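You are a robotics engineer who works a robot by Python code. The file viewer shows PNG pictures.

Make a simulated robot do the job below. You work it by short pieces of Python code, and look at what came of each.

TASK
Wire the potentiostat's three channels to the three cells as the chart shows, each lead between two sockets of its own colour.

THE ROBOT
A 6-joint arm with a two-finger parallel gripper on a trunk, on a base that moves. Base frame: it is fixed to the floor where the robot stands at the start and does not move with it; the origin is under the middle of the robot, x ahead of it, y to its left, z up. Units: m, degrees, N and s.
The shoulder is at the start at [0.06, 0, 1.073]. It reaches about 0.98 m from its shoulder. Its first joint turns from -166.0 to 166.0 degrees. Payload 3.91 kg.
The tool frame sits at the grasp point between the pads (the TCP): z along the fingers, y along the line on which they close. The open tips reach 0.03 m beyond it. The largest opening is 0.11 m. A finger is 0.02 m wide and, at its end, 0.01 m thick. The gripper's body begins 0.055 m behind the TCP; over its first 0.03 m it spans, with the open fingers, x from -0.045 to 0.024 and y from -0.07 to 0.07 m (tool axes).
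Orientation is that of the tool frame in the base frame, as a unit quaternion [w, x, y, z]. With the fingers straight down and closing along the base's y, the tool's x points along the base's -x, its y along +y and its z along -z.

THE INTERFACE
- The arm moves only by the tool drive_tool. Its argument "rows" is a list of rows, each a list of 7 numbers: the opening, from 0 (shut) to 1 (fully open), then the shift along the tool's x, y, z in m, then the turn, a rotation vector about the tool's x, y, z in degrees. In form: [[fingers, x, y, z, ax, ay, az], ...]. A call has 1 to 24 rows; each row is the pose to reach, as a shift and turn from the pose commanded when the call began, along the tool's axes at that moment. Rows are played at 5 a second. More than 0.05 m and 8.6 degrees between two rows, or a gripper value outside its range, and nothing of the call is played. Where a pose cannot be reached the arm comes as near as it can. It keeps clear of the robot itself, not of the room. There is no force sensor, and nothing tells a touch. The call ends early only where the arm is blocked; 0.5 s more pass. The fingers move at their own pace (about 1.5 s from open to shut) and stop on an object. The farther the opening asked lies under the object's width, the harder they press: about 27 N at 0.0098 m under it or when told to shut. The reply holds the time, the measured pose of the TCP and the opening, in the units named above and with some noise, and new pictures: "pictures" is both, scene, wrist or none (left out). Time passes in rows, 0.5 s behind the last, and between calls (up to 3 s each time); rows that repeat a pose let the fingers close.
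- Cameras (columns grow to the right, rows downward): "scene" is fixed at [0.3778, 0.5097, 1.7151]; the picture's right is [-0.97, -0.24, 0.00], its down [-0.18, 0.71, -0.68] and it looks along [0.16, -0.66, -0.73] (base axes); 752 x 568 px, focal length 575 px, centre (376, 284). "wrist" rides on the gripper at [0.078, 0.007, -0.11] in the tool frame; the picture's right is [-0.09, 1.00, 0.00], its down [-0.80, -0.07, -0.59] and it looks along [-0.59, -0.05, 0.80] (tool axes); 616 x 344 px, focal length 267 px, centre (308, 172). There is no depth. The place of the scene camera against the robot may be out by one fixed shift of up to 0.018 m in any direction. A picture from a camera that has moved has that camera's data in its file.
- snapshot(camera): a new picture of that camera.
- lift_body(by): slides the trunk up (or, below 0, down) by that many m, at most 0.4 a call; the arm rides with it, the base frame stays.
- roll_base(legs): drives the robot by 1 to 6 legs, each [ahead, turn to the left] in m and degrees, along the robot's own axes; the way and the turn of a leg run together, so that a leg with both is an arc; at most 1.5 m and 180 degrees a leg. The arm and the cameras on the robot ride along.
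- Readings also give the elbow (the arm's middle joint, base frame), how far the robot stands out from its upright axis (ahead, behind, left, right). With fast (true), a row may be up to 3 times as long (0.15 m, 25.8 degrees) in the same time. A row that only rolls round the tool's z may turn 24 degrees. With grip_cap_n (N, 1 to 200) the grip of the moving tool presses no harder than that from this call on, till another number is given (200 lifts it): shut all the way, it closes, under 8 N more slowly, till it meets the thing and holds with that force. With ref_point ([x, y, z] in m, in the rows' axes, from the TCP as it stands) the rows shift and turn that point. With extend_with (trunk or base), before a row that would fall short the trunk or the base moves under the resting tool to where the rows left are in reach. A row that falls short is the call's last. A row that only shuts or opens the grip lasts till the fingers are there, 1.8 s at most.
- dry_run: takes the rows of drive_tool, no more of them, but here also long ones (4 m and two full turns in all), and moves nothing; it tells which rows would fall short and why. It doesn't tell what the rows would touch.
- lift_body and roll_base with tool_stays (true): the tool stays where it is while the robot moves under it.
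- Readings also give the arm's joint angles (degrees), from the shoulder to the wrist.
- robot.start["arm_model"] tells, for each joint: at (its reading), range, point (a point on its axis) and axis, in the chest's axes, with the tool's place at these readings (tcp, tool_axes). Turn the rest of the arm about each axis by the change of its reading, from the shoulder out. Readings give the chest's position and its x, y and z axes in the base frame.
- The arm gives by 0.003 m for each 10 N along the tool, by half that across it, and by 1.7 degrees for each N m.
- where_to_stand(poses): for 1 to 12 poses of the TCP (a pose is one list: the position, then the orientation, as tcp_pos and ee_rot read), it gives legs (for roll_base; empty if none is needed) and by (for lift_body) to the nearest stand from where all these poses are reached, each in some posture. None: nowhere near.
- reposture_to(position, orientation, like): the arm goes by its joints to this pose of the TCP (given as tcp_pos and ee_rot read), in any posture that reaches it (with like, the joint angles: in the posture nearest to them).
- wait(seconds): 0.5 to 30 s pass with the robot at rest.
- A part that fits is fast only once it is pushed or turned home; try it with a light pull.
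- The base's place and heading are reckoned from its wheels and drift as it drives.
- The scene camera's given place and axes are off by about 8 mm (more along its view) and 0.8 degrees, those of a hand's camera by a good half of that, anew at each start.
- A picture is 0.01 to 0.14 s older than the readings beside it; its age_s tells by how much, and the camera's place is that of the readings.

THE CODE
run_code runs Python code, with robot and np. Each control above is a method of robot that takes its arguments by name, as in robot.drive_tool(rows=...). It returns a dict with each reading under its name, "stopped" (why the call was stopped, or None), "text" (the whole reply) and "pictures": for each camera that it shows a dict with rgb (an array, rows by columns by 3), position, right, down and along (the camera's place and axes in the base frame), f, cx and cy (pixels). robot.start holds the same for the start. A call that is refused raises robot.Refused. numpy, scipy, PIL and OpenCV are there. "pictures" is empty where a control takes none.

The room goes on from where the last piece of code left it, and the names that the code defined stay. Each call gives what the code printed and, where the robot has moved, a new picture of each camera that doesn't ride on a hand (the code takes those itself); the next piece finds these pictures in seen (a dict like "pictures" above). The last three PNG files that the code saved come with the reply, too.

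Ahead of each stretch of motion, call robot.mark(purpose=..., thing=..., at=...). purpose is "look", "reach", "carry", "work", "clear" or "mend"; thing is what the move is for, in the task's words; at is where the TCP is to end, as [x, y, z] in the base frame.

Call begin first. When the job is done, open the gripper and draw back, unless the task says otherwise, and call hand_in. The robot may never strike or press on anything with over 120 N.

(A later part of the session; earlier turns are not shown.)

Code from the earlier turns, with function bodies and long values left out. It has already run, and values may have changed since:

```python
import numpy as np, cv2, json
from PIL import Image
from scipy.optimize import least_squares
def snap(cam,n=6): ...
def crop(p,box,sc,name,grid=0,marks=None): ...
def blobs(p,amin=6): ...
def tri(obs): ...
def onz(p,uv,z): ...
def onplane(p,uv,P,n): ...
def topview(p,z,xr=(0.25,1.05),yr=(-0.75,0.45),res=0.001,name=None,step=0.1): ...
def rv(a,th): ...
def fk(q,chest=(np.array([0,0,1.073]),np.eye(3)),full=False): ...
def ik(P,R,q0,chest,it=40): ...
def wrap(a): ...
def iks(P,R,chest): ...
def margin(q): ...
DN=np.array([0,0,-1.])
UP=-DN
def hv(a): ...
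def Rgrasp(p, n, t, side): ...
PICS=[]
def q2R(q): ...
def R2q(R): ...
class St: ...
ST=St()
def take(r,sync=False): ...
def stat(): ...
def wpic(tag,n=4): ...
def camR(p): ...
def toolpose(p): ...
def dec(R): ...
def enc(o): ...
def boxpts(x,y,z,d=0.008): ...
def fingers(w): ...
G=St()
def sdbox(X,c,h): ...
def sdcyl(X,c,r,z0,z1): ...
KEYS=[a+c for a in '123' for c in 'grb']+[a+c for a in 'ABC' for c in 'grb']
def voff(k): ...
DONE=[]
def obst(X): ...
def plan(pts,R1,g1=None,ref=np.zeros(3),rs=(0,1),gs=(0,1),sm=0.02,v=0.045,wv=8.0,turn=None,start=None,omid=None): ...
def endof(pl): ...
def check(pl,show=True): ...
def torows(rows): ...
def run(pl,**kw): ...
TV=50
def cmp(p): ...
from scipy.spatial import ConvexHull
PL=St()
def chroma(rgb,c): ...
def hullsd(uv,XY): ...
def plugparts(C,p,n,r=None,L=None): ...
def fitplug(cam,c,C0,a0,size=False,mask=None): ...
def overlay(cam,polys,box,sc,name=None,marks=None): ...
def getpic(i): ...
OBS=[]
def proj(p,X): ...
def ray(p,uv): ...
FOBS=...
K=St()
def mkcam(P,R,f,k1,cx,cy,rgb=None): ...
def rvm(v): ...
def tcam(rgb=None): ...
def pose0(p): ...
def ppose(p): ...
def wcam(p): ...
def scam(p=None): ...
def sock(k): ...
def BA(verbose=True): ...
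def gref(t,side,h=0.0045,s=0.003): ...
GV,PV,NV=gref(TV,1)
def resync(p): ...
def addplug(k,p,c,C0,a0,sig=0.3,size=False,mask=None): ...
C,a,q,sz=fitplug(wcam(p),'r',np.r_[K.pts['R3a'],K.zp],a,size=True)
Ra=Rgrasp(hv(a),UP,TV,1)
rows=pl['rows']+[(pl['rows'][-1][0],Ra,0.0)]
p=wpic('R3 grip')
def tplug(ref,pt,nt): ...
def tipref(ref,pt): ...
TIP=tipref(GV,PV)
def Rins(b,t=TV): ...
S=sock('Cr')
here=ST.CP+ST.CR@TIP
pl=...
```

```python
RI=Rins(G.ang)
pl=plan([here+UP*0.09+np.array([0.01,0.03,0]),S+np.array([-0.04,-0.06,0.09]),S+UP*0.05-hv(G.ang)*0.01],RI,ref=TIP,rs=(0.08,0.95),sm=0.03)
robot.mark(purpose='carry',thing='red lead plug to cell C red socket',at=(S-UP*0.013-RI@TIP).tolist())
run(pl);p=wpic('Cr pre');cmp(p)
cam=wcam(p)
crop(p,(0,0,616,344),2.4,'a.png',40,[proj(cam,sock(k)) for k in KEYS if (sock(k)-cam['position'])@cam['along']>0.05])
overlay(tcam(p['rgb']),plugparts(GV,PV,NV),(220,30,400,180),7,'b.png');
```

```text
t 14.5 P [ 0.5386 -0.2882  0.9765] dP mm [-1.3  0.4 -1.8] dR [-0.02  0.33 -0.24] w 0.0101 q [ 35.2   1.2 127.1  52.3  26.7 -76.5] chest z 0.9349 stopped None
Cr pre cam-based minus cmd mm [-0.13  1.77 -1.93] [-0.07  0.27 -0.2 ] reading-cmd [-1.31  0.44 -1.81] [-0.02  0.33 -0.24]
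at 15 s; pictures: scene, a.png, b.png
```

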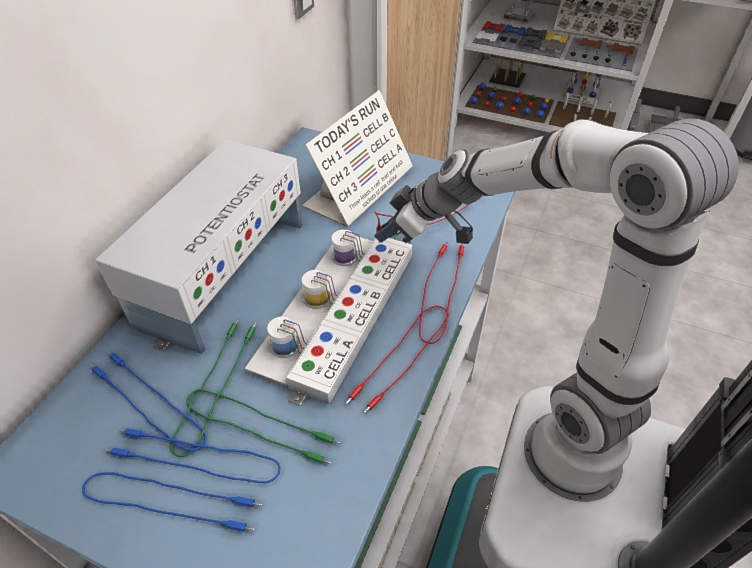

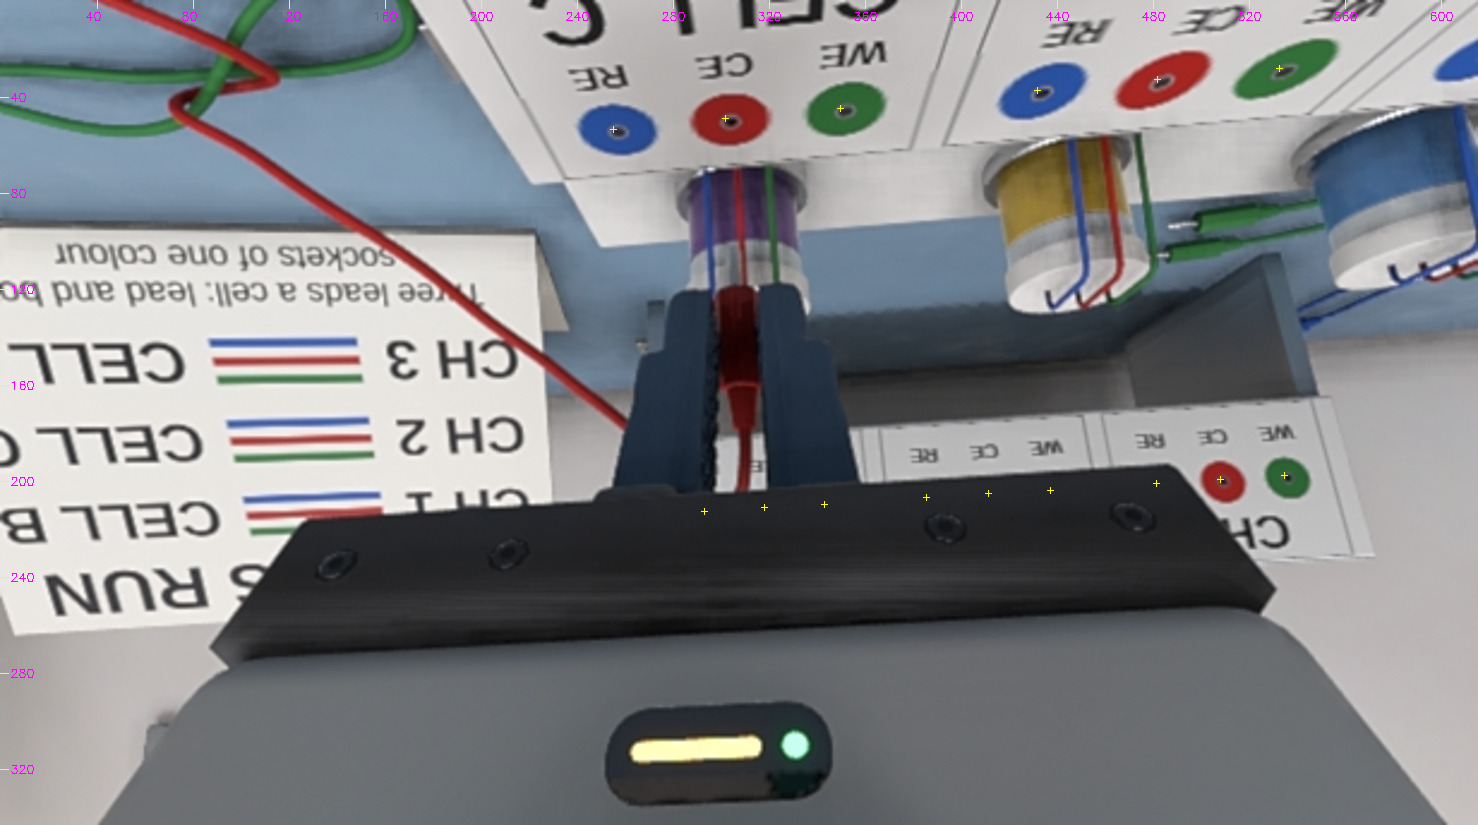

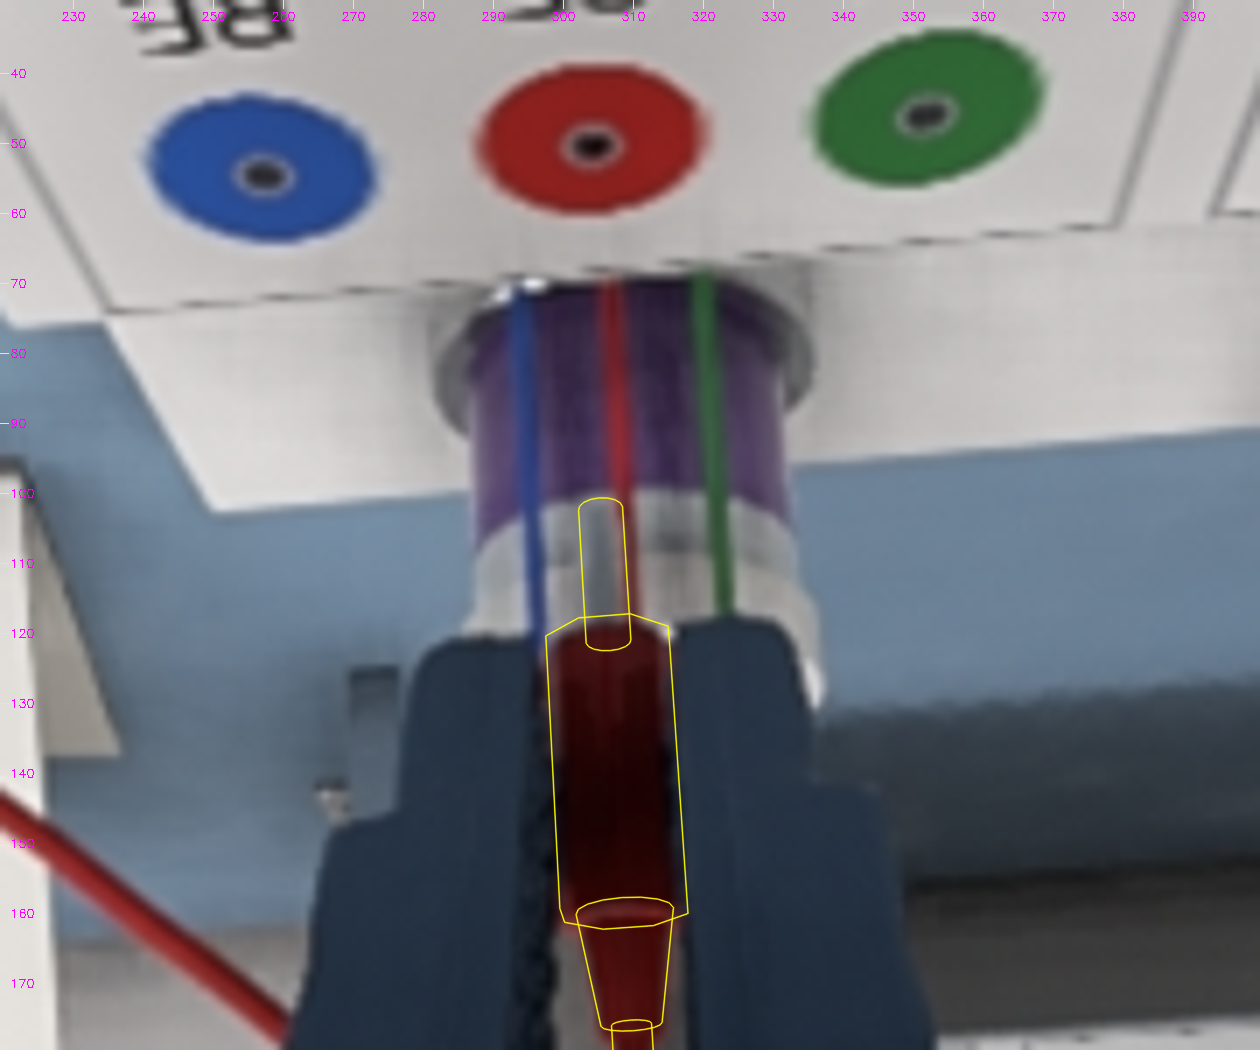

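```python
RR=St();RR.r=0.0115
HH,WW=344,616;YY,XX=np.mgrid[:HH,:WW];XYW=np.stack([XX,YY],-1).astype(float)
def gripmask(w,held=None):
    tc=tcam();m=np.zeros((HH,WW),np.uint8)
    cv2.fillPoly(m,[np.array([(124,213),(492,190),(534,244),(560,280),(616,344),(30,344),(84,268)],np.int32)],1)
    hs=[]
    for sy in(-1,1):
        hs.append(boxpts((-.01,.01),(w/2,w/2+.0115),(0,.03),1)*[1,sy,1]);hs.append(boxpts((-.011,.011),(w/2,w/2+.017),(-.055,.0125),1)*[1,sy,1])
    if held is not None: hs+=held
    for h in hs:
        uv=proj(tc,h);cv2.fillConvexPoly(m,np.round(uv[ConvexHull(uv).vertices]).astype(np.int32),1)
    return cv2.dilate(m,np.ones((5,5),np.uint8))==0
def sockaxes(k):
    a=G.pang if k[0] in '123' else G.ang
    return (hv(a+90),UP,-hv(a)) if k[0] in '123' else (hv(a+90),hv(a),UP)
def fitring(cam,k,mask=None,size=False,S=None):
    e1,e2,n=sockaxes(k);S=sock(k) if S is None else S;im=chroma(cam['rgb'],k[1]);H,Wd=im.shape
    if (S-cam['position'])@cam['along']<0.03 or (cam['position']-S)@n<0.01: return None
    A=np.linspace(0,2*np.pi,40,endpoint=False);circ=lambda x,r:S+e1*x[0]/1e3+e2*x[1]/1e3+r*(np.cos(A)[:,None]*e1+np.sin(A)[:,None]*e2)
    uv=proj(cam,circ([0,0],0.022));lo=np.maximum(np.floor(uv.min(0)).astype(int),0);hi=np.minimum(np.ceil(uv.max(0)).astype(int),[Wd-1,H-1])
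    if (hi-lo).min()<4: return None
    yy,xx=np.mgrid[lo[1]:hi[1],lo[0]:hi[0]];ok=np.ones(xx.shape,bool) if mask is None else mask[yy,xx]
    pts=np.stack([xx[ok],yy[ok]],-1).astype(float);val=im[yy[ok],xx[ok]];tot=hullsd(proj(cam,circ([0,0],RR.r)),pts)<0
    full=cv2.contourArea(proj(cam,circ([0,0],RR.r)).astype(np.float32));frac=tot.sum()/full
    if frac<0.3: return None
    x=np.array([0,0]+([RR.r*1e3] if size else []),float);sc=cam['f']/np.linalg.norm(S-cam['position'])*1e-3
    for sg,pad in((1.2*sc,.006),(0.5,.0035),(0.5,.003)):
        sel=(hullsd(proj(cam,circ(x,RR.r+pad)),pts)<0)&(hullsd(proj(cam,circ(x,.005)),pts)>0);P_=pts[sel];v=val[sel]
        if len(v)<15: return None
        def res(x):
            al=1/(1+np.exp(np.clip(hullsd(proj(cam,circ(x,x[2]/1e3 if size else RR.r)),P_)/max(sg,.5),-30,30)));M=np.stack([al,np.ones_like(al)],1);kk=np.linalg.lstsq(M,v,rcond=None)[0];res.k=kk;return M@kk-v
        o=least_squares(res,x+1e-3,jac='3-point',diff_step=None,max_nfev=20,loss='soft_l1',f_scale=0.03);x=o.x
    X=S+e1*x[0]/1e3+e2*x[1]/1e3
    return dict(k=k,uv=proj(cam,X),X=X,x=x,q=1-np.var(o.fun)/np.var(v),frac=frac,gain=res.k[0])
def addrings(p,held=None,size=False,add=True,keys=None):
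    cam=wcam(p);m=gripmask(p['w'],held);out={}
    for k in keys or KEYS:
        if k in DONE: continue
        f=fitring(cam,k,m,size)
        if f and f['q']>0.93 and f['gain']>0.08 and np.abs(f['x'][:2]).max()<7:
            out[k]=f
            if add and f['frac']>0.55: OBS.append((k,p['i'],f['uv'],0.2 if f['frac']>0.9 and f['q']>0.97 else 0.5))
    print(p['tag'],{k:(np.round(f['x'],1).tolist(),round(f['q'],2),round(f['frac'],1)) for k,f in out.items()});return out
addrings(p,plugparts(GV,PV,NV),size=True)
BA(False)
addrings(p,plugparts(GV,PV,NV),size=True,add=False);print(K.d[p['i']]*1e3)
Sx=snap('scene',8)
crop(Sx,(340,160,510,290),8,'a.png',20)
crop(p,(0,0,240,120),6,'b.png',20);
```

```text
Cr pre {'1g': ([1.8, 2.0, 10.6], np.float64(0.99), np.float64(1.0)), '1r': ([1.6, 2.0, 10.7], np.float64(1.0), np.float64(0.8)), 'Ab': ([2.6, 2.1, 10.5], np.float64(1.0), np.float64(0.4)), 'Bg': ([2.8, 1.6, 11.0], np.float64(0.98), np.float64(1.0)), 'Br': ([2.4, 1.6, 11.0], np.float64(0.99), np.float64(1.0)), 'Bb': ([2.1, 1.6, 11.1], np.float64(0.99), np.float64(1.0)), 'Cg': ([1.9, 1.5, 11.0], np.float64(0.99), np.float64(1.0)), 'Cr': ([1.6, 1.4, 11.0], np.float64(0.99), np.float64(1.0)), 'Cb': ([1.4, 1.3, 11.1], np.float64(0.99), np.float64(1.0))}
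cost 15.7 n 234 mt [-0.1941 -0.6722 -2.6198] +- [0.6893 0.357  0.8812] mr [-0.1692 -0.3794 -0.298 ] f 265.0 k1 0.0021 fg [-0.4704  0.7489]
scene [ -3.296   7.525 -10.612] [-0.1205 -0.147  -0.6593] 573.7 -0.0148 zp 0.8542+-0.8 pot [ 0.7921 -0.2037  0.9836] [1.5546 1.0708 0.9775] cell [ 0.5939 -0.1689  0.8836] [1.1042 0.8221 0.8036] ang -10.04 -9.96 pitch 34.25 125.83
Cr pre {'1g': ([0.0, 0.0, 10.6], np.float64(0.99), np.float64(1.0)), '1r': ([-0.1, 0.0, 10.8], np.float64(1.0), np.float64(0.8)), 'Bg': ([0.0, -0.0, 10.9], np.float64(0.98), np.float64(1.0)), 'Br': ([-0.0, 0.0, 11.0], np.float64(0.99), np.float64(1.0)), 'Bb': ([-0.0, 0.0, 11.1], np.float64(0.99), np.float64(1.0)), 'Cg': ([0.0, 0.0, 10.9], np.float64(0.99), np.float64(1.0)), 'Cr': ([0.0, 0.0, 11.0], np.float64(0.99), np.float64(1.0)), 'Cb': ([0.0, -0.1, 11.1], np.float64(0.99), np.float64(1.0))}
[-0.1057 -0.1347 -0.0358 -0.3537  0.1371  0.0963]
at 15 s; pictures: a.png, b.png
```

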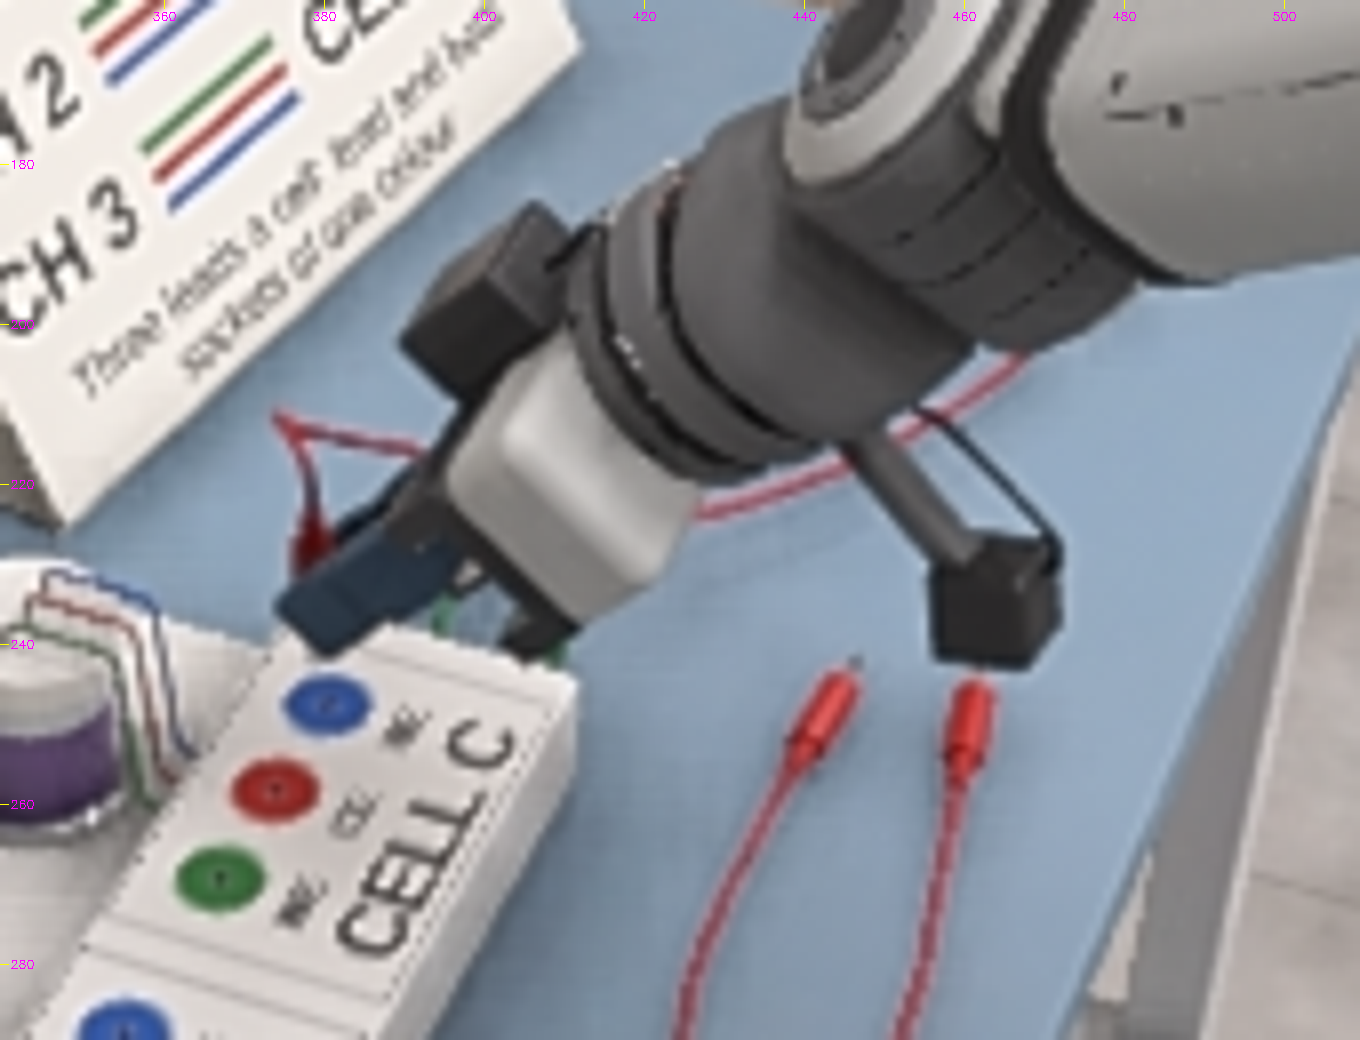

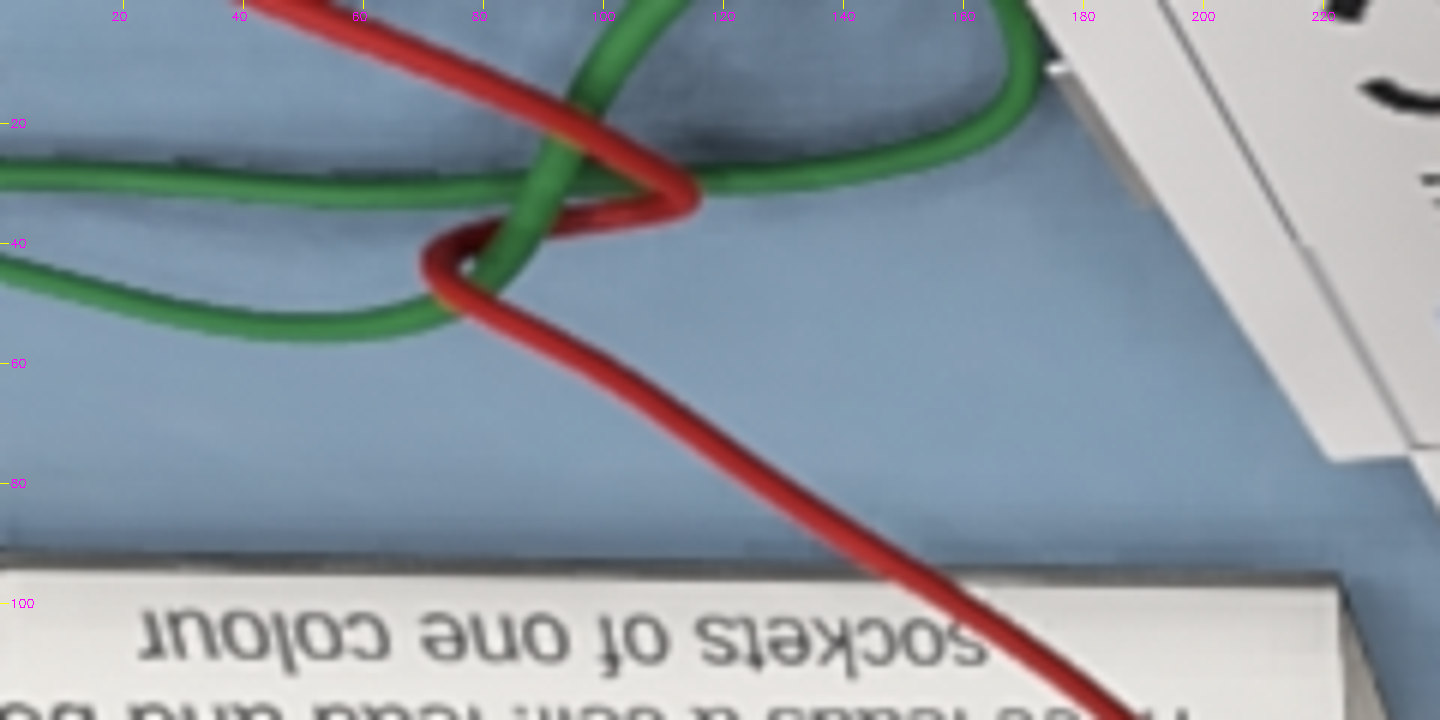

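```python
RR.r=0.011
pg=PICS[4];Pg,Rg=ppose(pg)
def heldfrom(pg,uvtip,pt,nt,zp=None):
    # pin tip in tool frame: ray through tip pixel meets the plane of the plug's axis over the table
    Pg,Rg=ppose(pg);X=onz(wcam(pg),uvtip,zp or K.zp);return Rg.T@(X-Pg)
T1=heldfrom(pg,(305.6,101.5),PV,NV);print(T1,TIP,(T1-TIP)@NV,(T1-TIP)@PV)
TIP=onplane(tcam(),(305.6,101.5),TIP-NV*0.0006,NV);print(TIP)
HELD=lambda TIP,pt,nt: plugparts(TIP-pt*(PL.L/2+PL.pin),pt,nt)
resync(p);S=sock('Cr');RI=Rins(G.ang)
pl=plan([S+UP*0.004],RI,ref=TIP,v=0.02);check(pl)
run(pl);p=wpic('Cr near');cmp(p)
addrings(p,HELD(TIP,PV,NV));BA(False);print(K.d[p['i']]*1e3)
def tiperr(p,k,TIP):
    P,R=ppose(p);e1,e2,n=sockaxes(k);d=P+R@TIP-sock(k);print('tip-socket mm: along row %.2f, across %.2f, off face %.2f'%(d@e1*1e3,d@e2*1e3,d@n*1e3));return d
tiperr(p,'Cr',TIP)
overlay(tcam(p['rgb']),HELD(TIP,PV,NV),(240,65,380,175),9,'a.png',[proj(wcam(p),sock(k)) for k in ('Cr','Cg','Cb')]);
```

```text
[0.0121 0.0002 0.0505] [0.0123 0.     0.0489] -0.00113907214697921 0.0011023320132911663
[0.0123 0.0002 0.0499]
rows 4 turn 0 margin 18 err 0.0000 min|j6| 23 dq [0, 2, 1, 5, 1, 5] qend [35, 6, 129, 67, 23, -92] close: {'f:panel': 21}
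t 16.1 P [ 0.5525 -0.2908  0.9345] dP mm [ 2.9 -1.8  0.7] dR [-0.06  0.33 -0.13] w 0.0101 q [ 34.3   6.4 128.8  65.1  22.5 -90. ] chest z 0.9349 stopped None
Cr near cam-based minus cmd mm [-0.63 -0.88  0.29] [-0.11  0.41 -0.1 ] reading-cmd [ 2.93 -1.76  0.66] [-0.06  0.33 -0.13]
Cr near {'1g': ([-0.9, 0.7], np.float64(0.98), np.float64(1.0)), 'Bg': ([0.7, 2.2], np.float64(0.96), np.float64(1.0)), 'Br': ([0.5, 2.2], np.float64(0.98), np.float64(1.0)), 'Bb': ([0.2, 2.2], np.float64(0.98), np.float64(1.0)), 'Cg': ([-0.2, 2.3], np.float64(0.98), np.float64(1.0)), 'Cr': ([-0.6, 2.4], np.float64(0.98), np.float64(0.9)), 'Cb': ([-0.9, 2.3], np.float64(0.98), np.float64(1.0))}
cost 17.1 n 254 mt [ 0.1743 -0.6871 -2.8596] +- [0.6381 0.3447 0.8497] mr [-0.1867 -0.4412 -0.2873] f 265.4 k1 0.0011 fg [-0.4566  0.7798]
scene [ -2.9087   6.3353 -11.0953] [-0.1173 -0.1767 -0.692 ] 573.8 -0.0159 zp 0.8547+-0.7 pot [ 0.7918 -0.2041  0.9842] [1.4173 0.8974 0.7675] cell [ 0.594  -0.1694  0.8842] [1.0152 0.674  0.6407] ang -10.07 -10.00 pitch 34.19 125.62
[-0.412   0.3335 -0.3715  0.1591  0.0827 -0.1617]
tip-socket mm: along row -0.72, across 0.54, off face 3.45
at 16 s; pictures: scene, a.png
```

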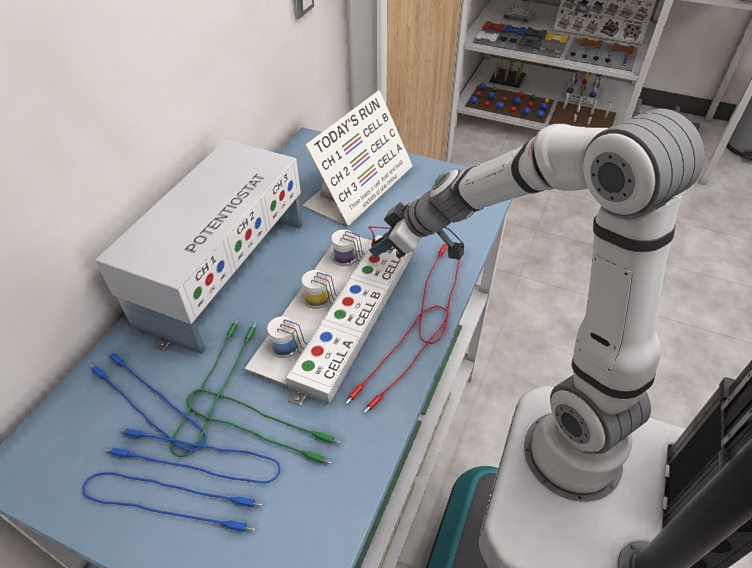

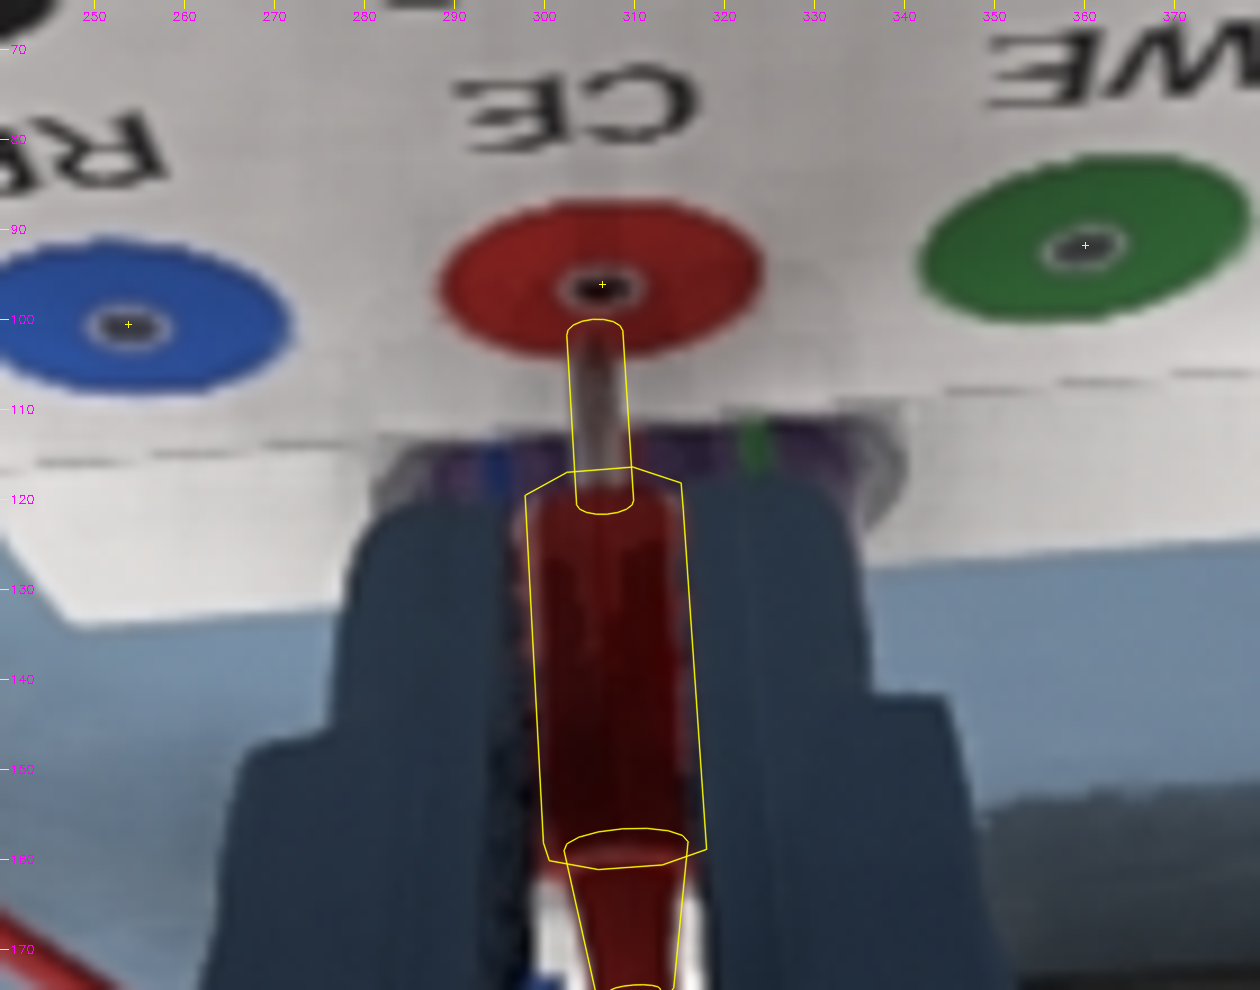

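```python
resync(p);S=sock('Cr')
rows=[(S+UP*h-RI@TIP,RI,0.0) for h in (0.002,0.0,-0.003,-0.006)]
robot.mark(purpose='work',thing='red lead plug into cell C red socket',at=(S-UP*0.013-RI@TIP).tolist())
run(rows);p=wpic('Cr in1');cmp(p)
def locate(p,held=None,show=True):
    cam=wcam(p);m=gripmask(p['w'],held)
    for it in range(2):
        cam=wcam(p);fs=[]
        for k in KEYS:
            if k in DONE and k[0] in 'ABC123' and not LOC_DONE: continue
            f=fitring(cam,k,m)
            if f and f['q']>0.9 and f['gain']>0.08 and np.abs(f['x'][:2]).max()<8 and f['frac']>0.5: fs.append(f)
        if not fs: print('no rings');return []
        X=np.array([sock(f['k']) for f in fs]);U=np.array([f['uv'] for f in fs]);sg=np.array([0.15 if f['frac']>0.9 and f['q']>0.97 else 0.5 for f in fs])
        def res(x):
            K.d[p['i']]=x/1e3;return np.r_[((proj(wcam(p),X)-U)/sg[:,None]).ravel(),x[:3]/1.0,x[3:]/1.2]
        o=least_squares(res,K.d.get(p['i'],np.zeros(6))*1e3,loss='soft_l1',f_scale=2);res(o.x)
        if np.abs([f['x'][:2] for f in fs]).max()<1.5: break
    p['rings']=[(f['k'],p['i'],f['uv'],s*1.3) for f,s in zip(fs,sg)]
    if show: print(p['tag'],'d',np.round(o.x,1),{f['k']:np.round(e,1).tolist() for f,e in zip(fs,proj(wcam(p),X)-U)})
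    return fs
LOC_DONE=False
locate(p,HELD(TIP,PV,NV));tiperr(p,'Cr',TIP)
overlay(tcam(p['rgb']),HELD(TIP,PV,NV),(240,65,380,175),9,'a.png',[proj(wcam(p),sock(k)) for k in ('Cr','Cg','Cb')]);
```

```text
t 17.2 P [ 0.5504 -0.2893  0.9262] dP mm [ 0.7 -0.   1.8] dR [-0.07  0.23 -0.12] w 0.0101 q [ 34.3   7.2 129.6  68.7  21.9 -93.8] chest z 0.935 stopped None
Cr in1 cam-based minus cmd mm [ 0.53 -0.43  1.78] [-0.13  0.21 -0.18] reading-cmd [ 0.71 -0.01  1.8 ] [-0.07  0.23 -0.12]
Cr in1 d [-0.5  0.6 -0.1 -0.1 -0.3  0.6] {'1g': [0.0, 0.0], 'Bg': [-0.1, 0.0], 'Br': [0.0, -0.0], 'Bb': [0.0, -0.0], 'Cg': [-0.0, -0.0], 'Cr': [0.1, -0.0], 'Cb': [0.0, 0.0]}
tip-socket mm: along row 0.27, across -0.07, off face -4.36
at 17 s; pictures: scene, a.png
```

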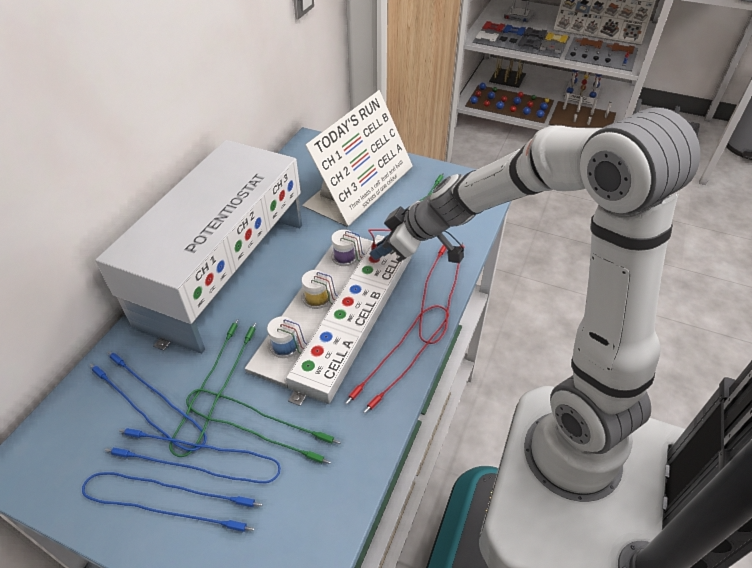

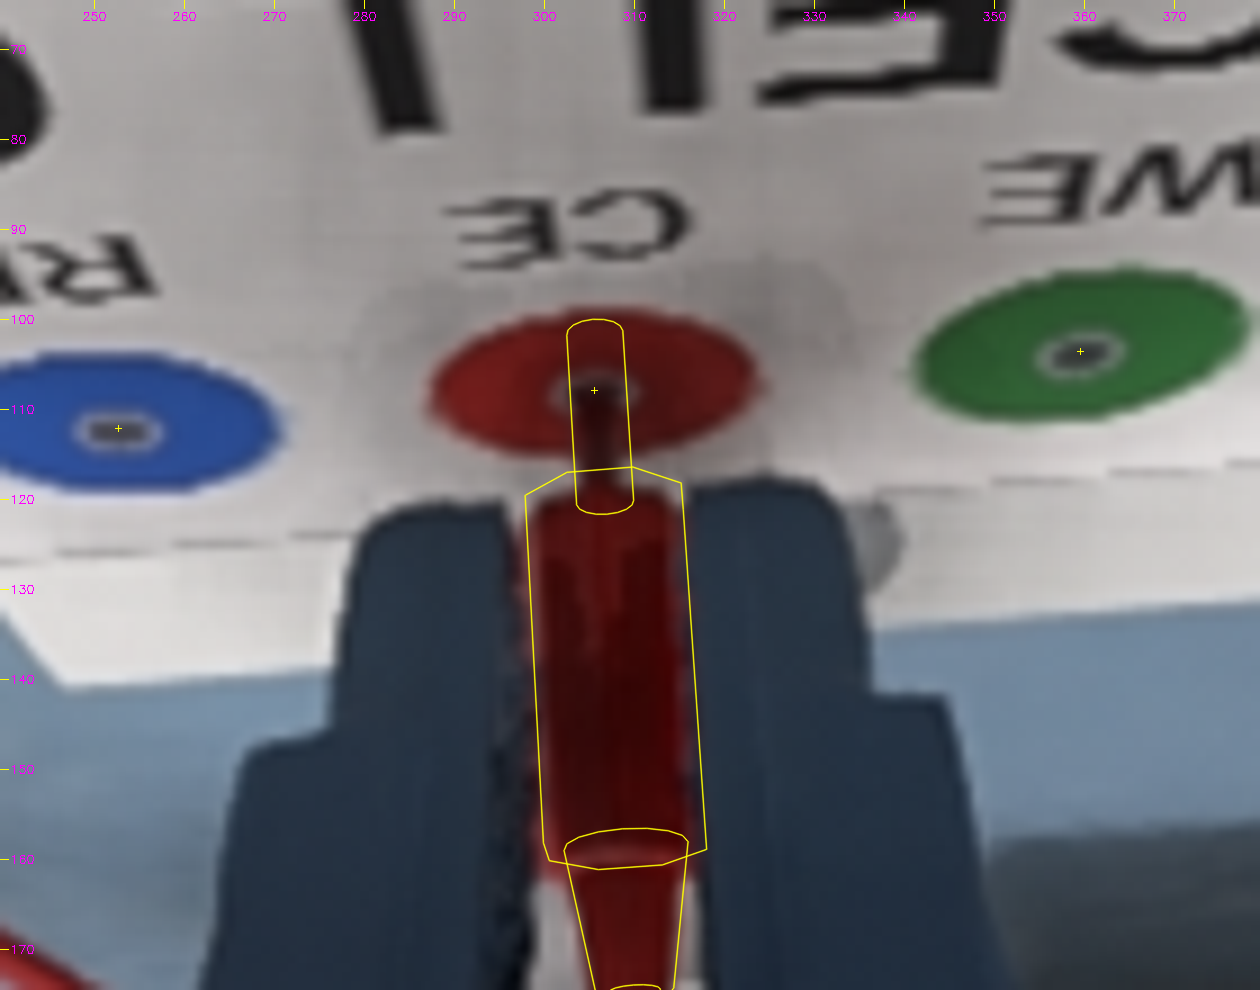

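```python
OBS+=p['rings']
rows=[(S+UP*h-RI@TIP,RI,0.0) for h in (-0.010,-0.014,-0.017,-0.0185)]
run(rows);p=wpic('Cr in2');cmp(p)
locate(p,HELD(TIP,PV,NV));tiperr(p,'Cr',TIP)
overlay(tcam(p['rgb']),HELD(TIP,PV,NV),(240,75,380,185),9,'a.png',[proj(wcam(p),sock(k)) for k in ('Cr','Cg','Cb')]);
crop(p,(260,95,355,185),12,'b.png',10);
```

```text
t 18.5 P [ 0.5505 -0.2899  0.9172] dP mm [ 0.8 -0.6  5.3] dR [-0.04 -0.29  0.02] w 0.0101 q [  34.4    8.2  130.5   74.6   21.5 -100.1] chest z 0.9349 stopped None
Cr in2 cam-based minus cmd mm [-0.03 -0.54  5.56] [-0.25 -0.39 -0.2 ] reading-cmd [ 0.81 -0.61  5.3 ] [-0.04 -0.29  0.02]
Cr in2 d [-0.8  0.9 -1.   0.3 -1.   0.3] {'1g': [0.0, 0.1], 'Bg': [-0.3, -0.1], 'Br': [-0.1, -0.1], 'Bb': [0.0, -0.0], 'Cg': [0.0, -0.0], 'Cb': [0.1, 0.2]}
tip-socket mm: along row 0.20, across -0.26, off face -13.96
at 18 s; pictures: scene, a.png, b.png
```

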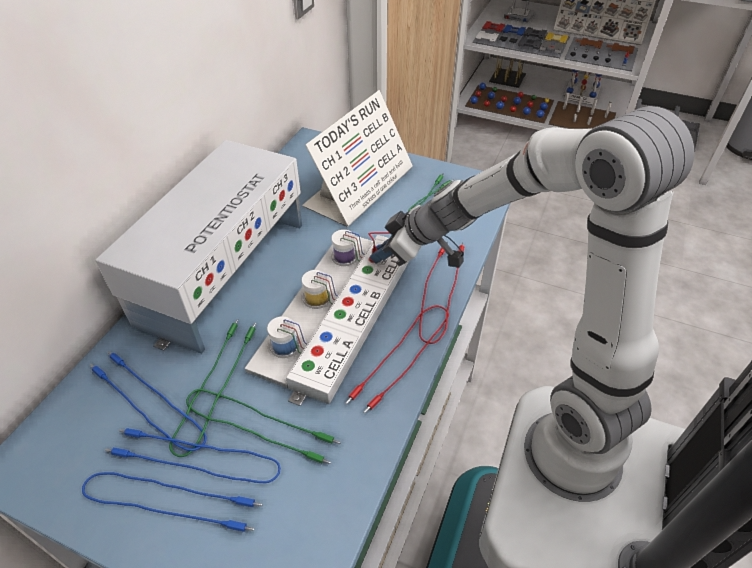

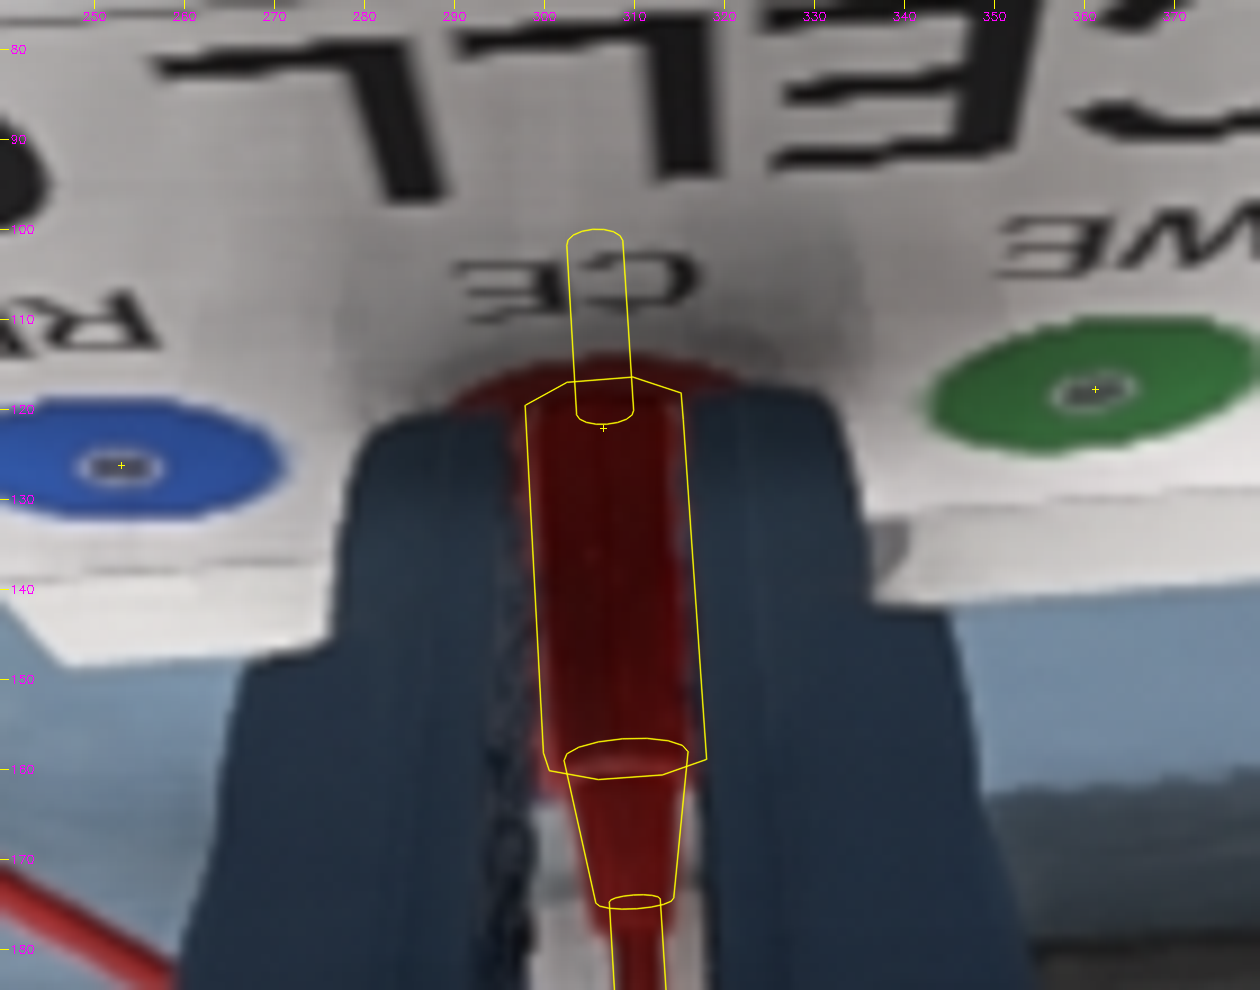

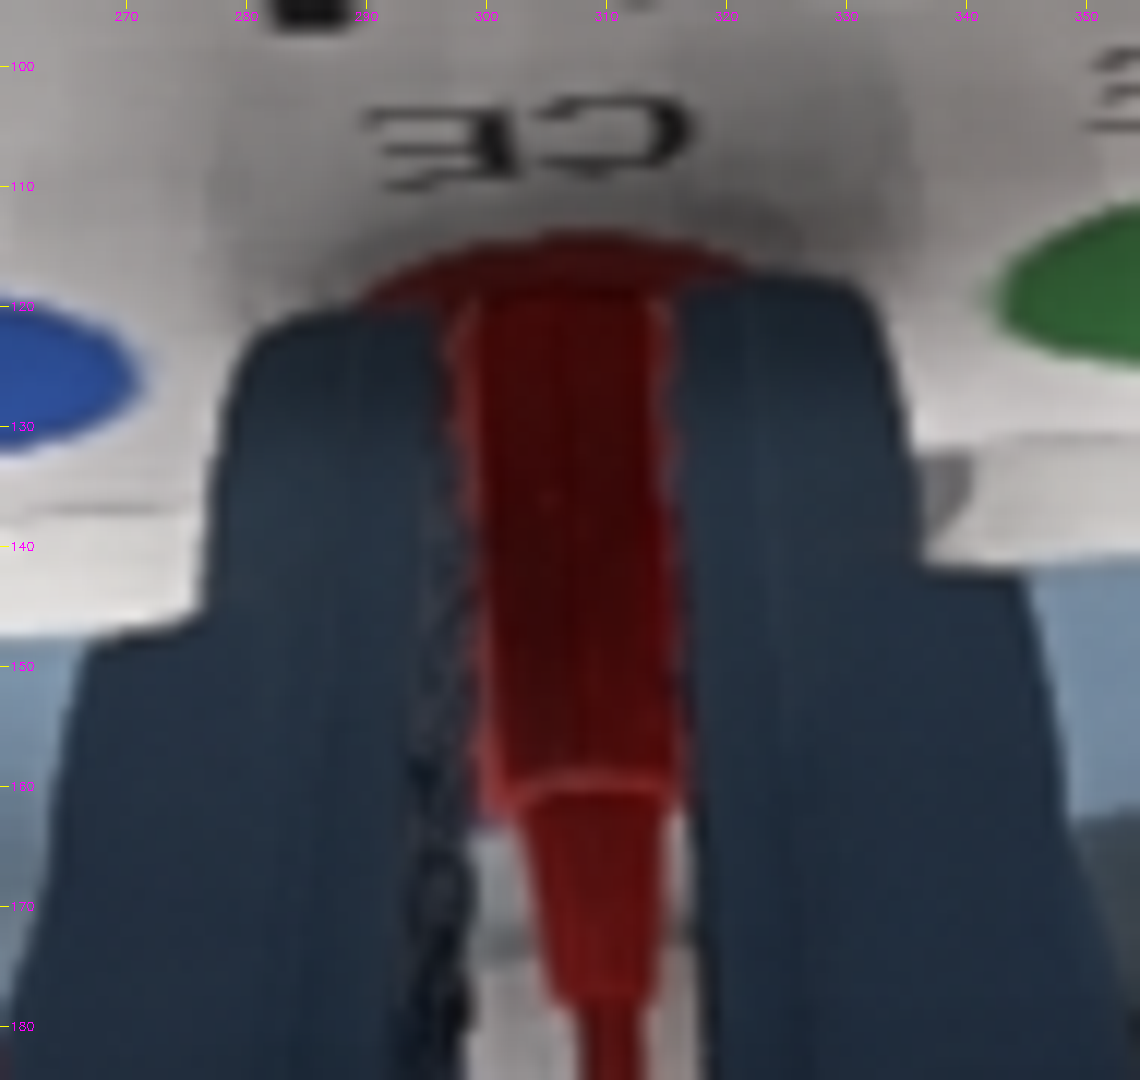

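```python
OBS+=p['rings']
rows=[(S+UP*h-RI@TIP,RI,0.0) for h in (-0.0145,-0.0122)]
run(rows);p=wpic('Cr pull');cmp(p)
locate(p,HELD(TIP,PV,NV));tiperr(p,'Cr',TIP)
a=crop(p,(240,95,380,185),9,None,10);b=crop(PICS[-2],(240,95,380,185),9,None,10)
Image.fromarray(np.vstack([b[:600],a[:600]])).save('a.png')
```

```text
t 19.2 P [ 0.5512 -0.2898  0.9184] dP mm [ 1.5 -0.5  0.2] dR [ 0.01  0.58 -0.23] w 0.0101 q [ 34.2   8.  130.   71.1  21.5 -96.4] chest z 0.9346 stopped None
Cr pull cam-based minus cmd mm [ 0.93  0.68 -0.84] [ 0.01  0.5  -0.22] reading-cmd [ 1.51 -0.51  0.2 ] [ 0.01  0.58 -0.23]
Cr pull d [-1.1  0.2 -1.2  0.2 -0.1  0.6] {'1g': [0.0, -0.0], 'Bg': [-0.0, 0.1], 'Br': [0.1, 0.0], 'Bb': [0.0, 0.0], 'Cg': [-0.1, -0.0], 'Cb': [0.0, -0.0]}
tip-socket mm: along row 0.24, across -0.25, off face -13.83
at 19 s; pictures: scene, a.png
```

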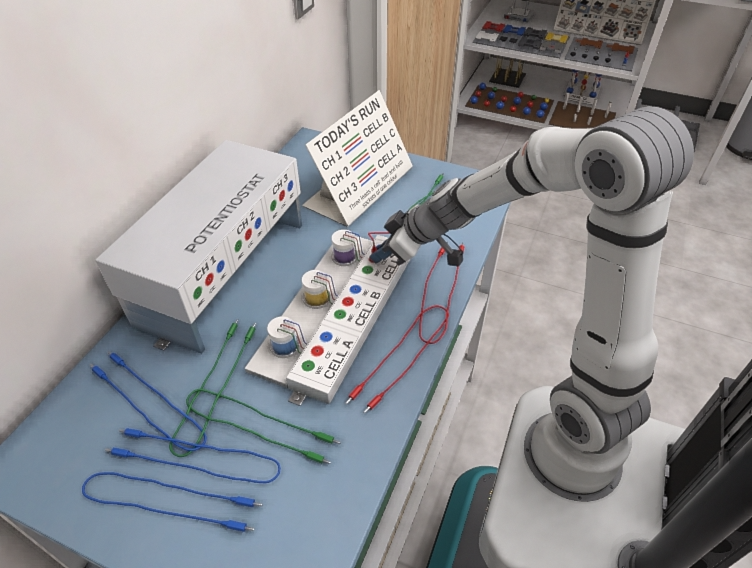

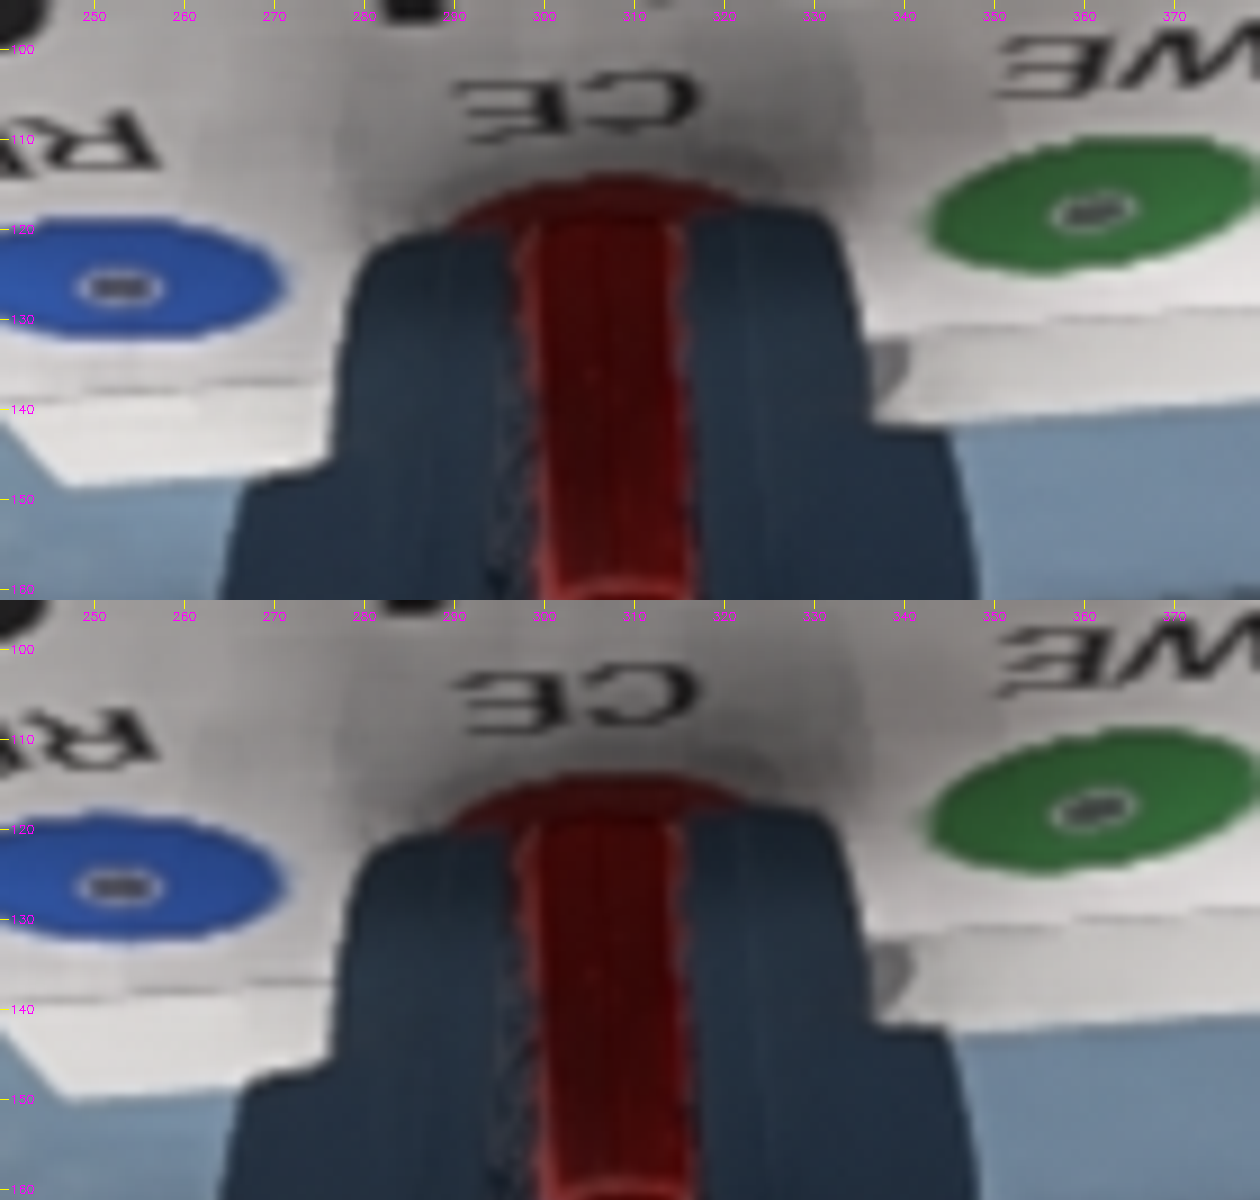

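```python
DONE.append('Cr');PL.pin=0.014
W_OPEN=0.026/0.11
def release_rows(): return [(ST.CP.copy(),ST.CR.copy(),W_OPEN)]
Cg_=np.r_[K.pts['G3a'],K.zp];ag=-104
Rg_=Rgrasp(hv(ag),UP,TV,1)
here=ST.CP+ST.CR@GV
st=(ST.CP,ST.CR,W_OPEN,ST.q)
pl=plan([here-ST.CR[:,2]*0.07+UP*0.01,np.array([0.5,-0.42,1.0]),Cg_+UP*0.06-hv(ag)*0.035],Rg_,ref=GV,rs=(0.15,0.95),start=st,sm=0.02);check(pl)
robot.mark(purpose='clear',thing='red lead plug',at=pl['rows'][2][0].tolist())
run(release_rows()+pl['rows'][:3]);p=wpic('Cr after');a=crop(p,(0,0,616,230),2.2,None,40)
robot.mark(purpose='reach',thing='green lead plug',at=(Cg_-Rg_@GV).tolist())
run(pl['rows'][3:]);p=wpic('G3a pre');cmp(p);b=crop(p,(0,0,616,230),2.2,None,40,[proj(wcam(p),Cg_)])
Image.fromarray(np.vstack([a,b])).save('a.png')
```

```text
rows 18 turn 0 margin 16 err 0.0000 min|j6| 24 dq [2, 6, 4, 13, 4, 10] qend [37, 31, 95, -67, 45, -76] close: {'f:panel': 23, 'f:plugs': 9}
t 21.0 P [ 0.5044 -0.3035  0.9891] dP mm [ 1.3 -0.9  0.9] dR [-0.18  0.24  0.04] w 0.0259 q [ 38.7  -2.3 127.6  41.1  28.3 -76.4] chest z 0.9349 stopped None
t 24.5 P [ 0.5025 -0.5731  0.9364] dP mm [-0.1 -0.3 -0.4] dR [ 0.1   0.16 -0.25] w 0.0259 q [ 37.4  31.4  94.6 -66.5  44.9 -76. ] chest z 0.9349 stopped None
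G3a pre cam-based minus cmd mm [-0.58  0.01 -0.23] [ 0.19  0.15 -0.02] reading-cmd [-0.07 -0.31 -0.36] [ 0.1   0.16 -0.25]
at 24 s; pictures: scene, a.png
```

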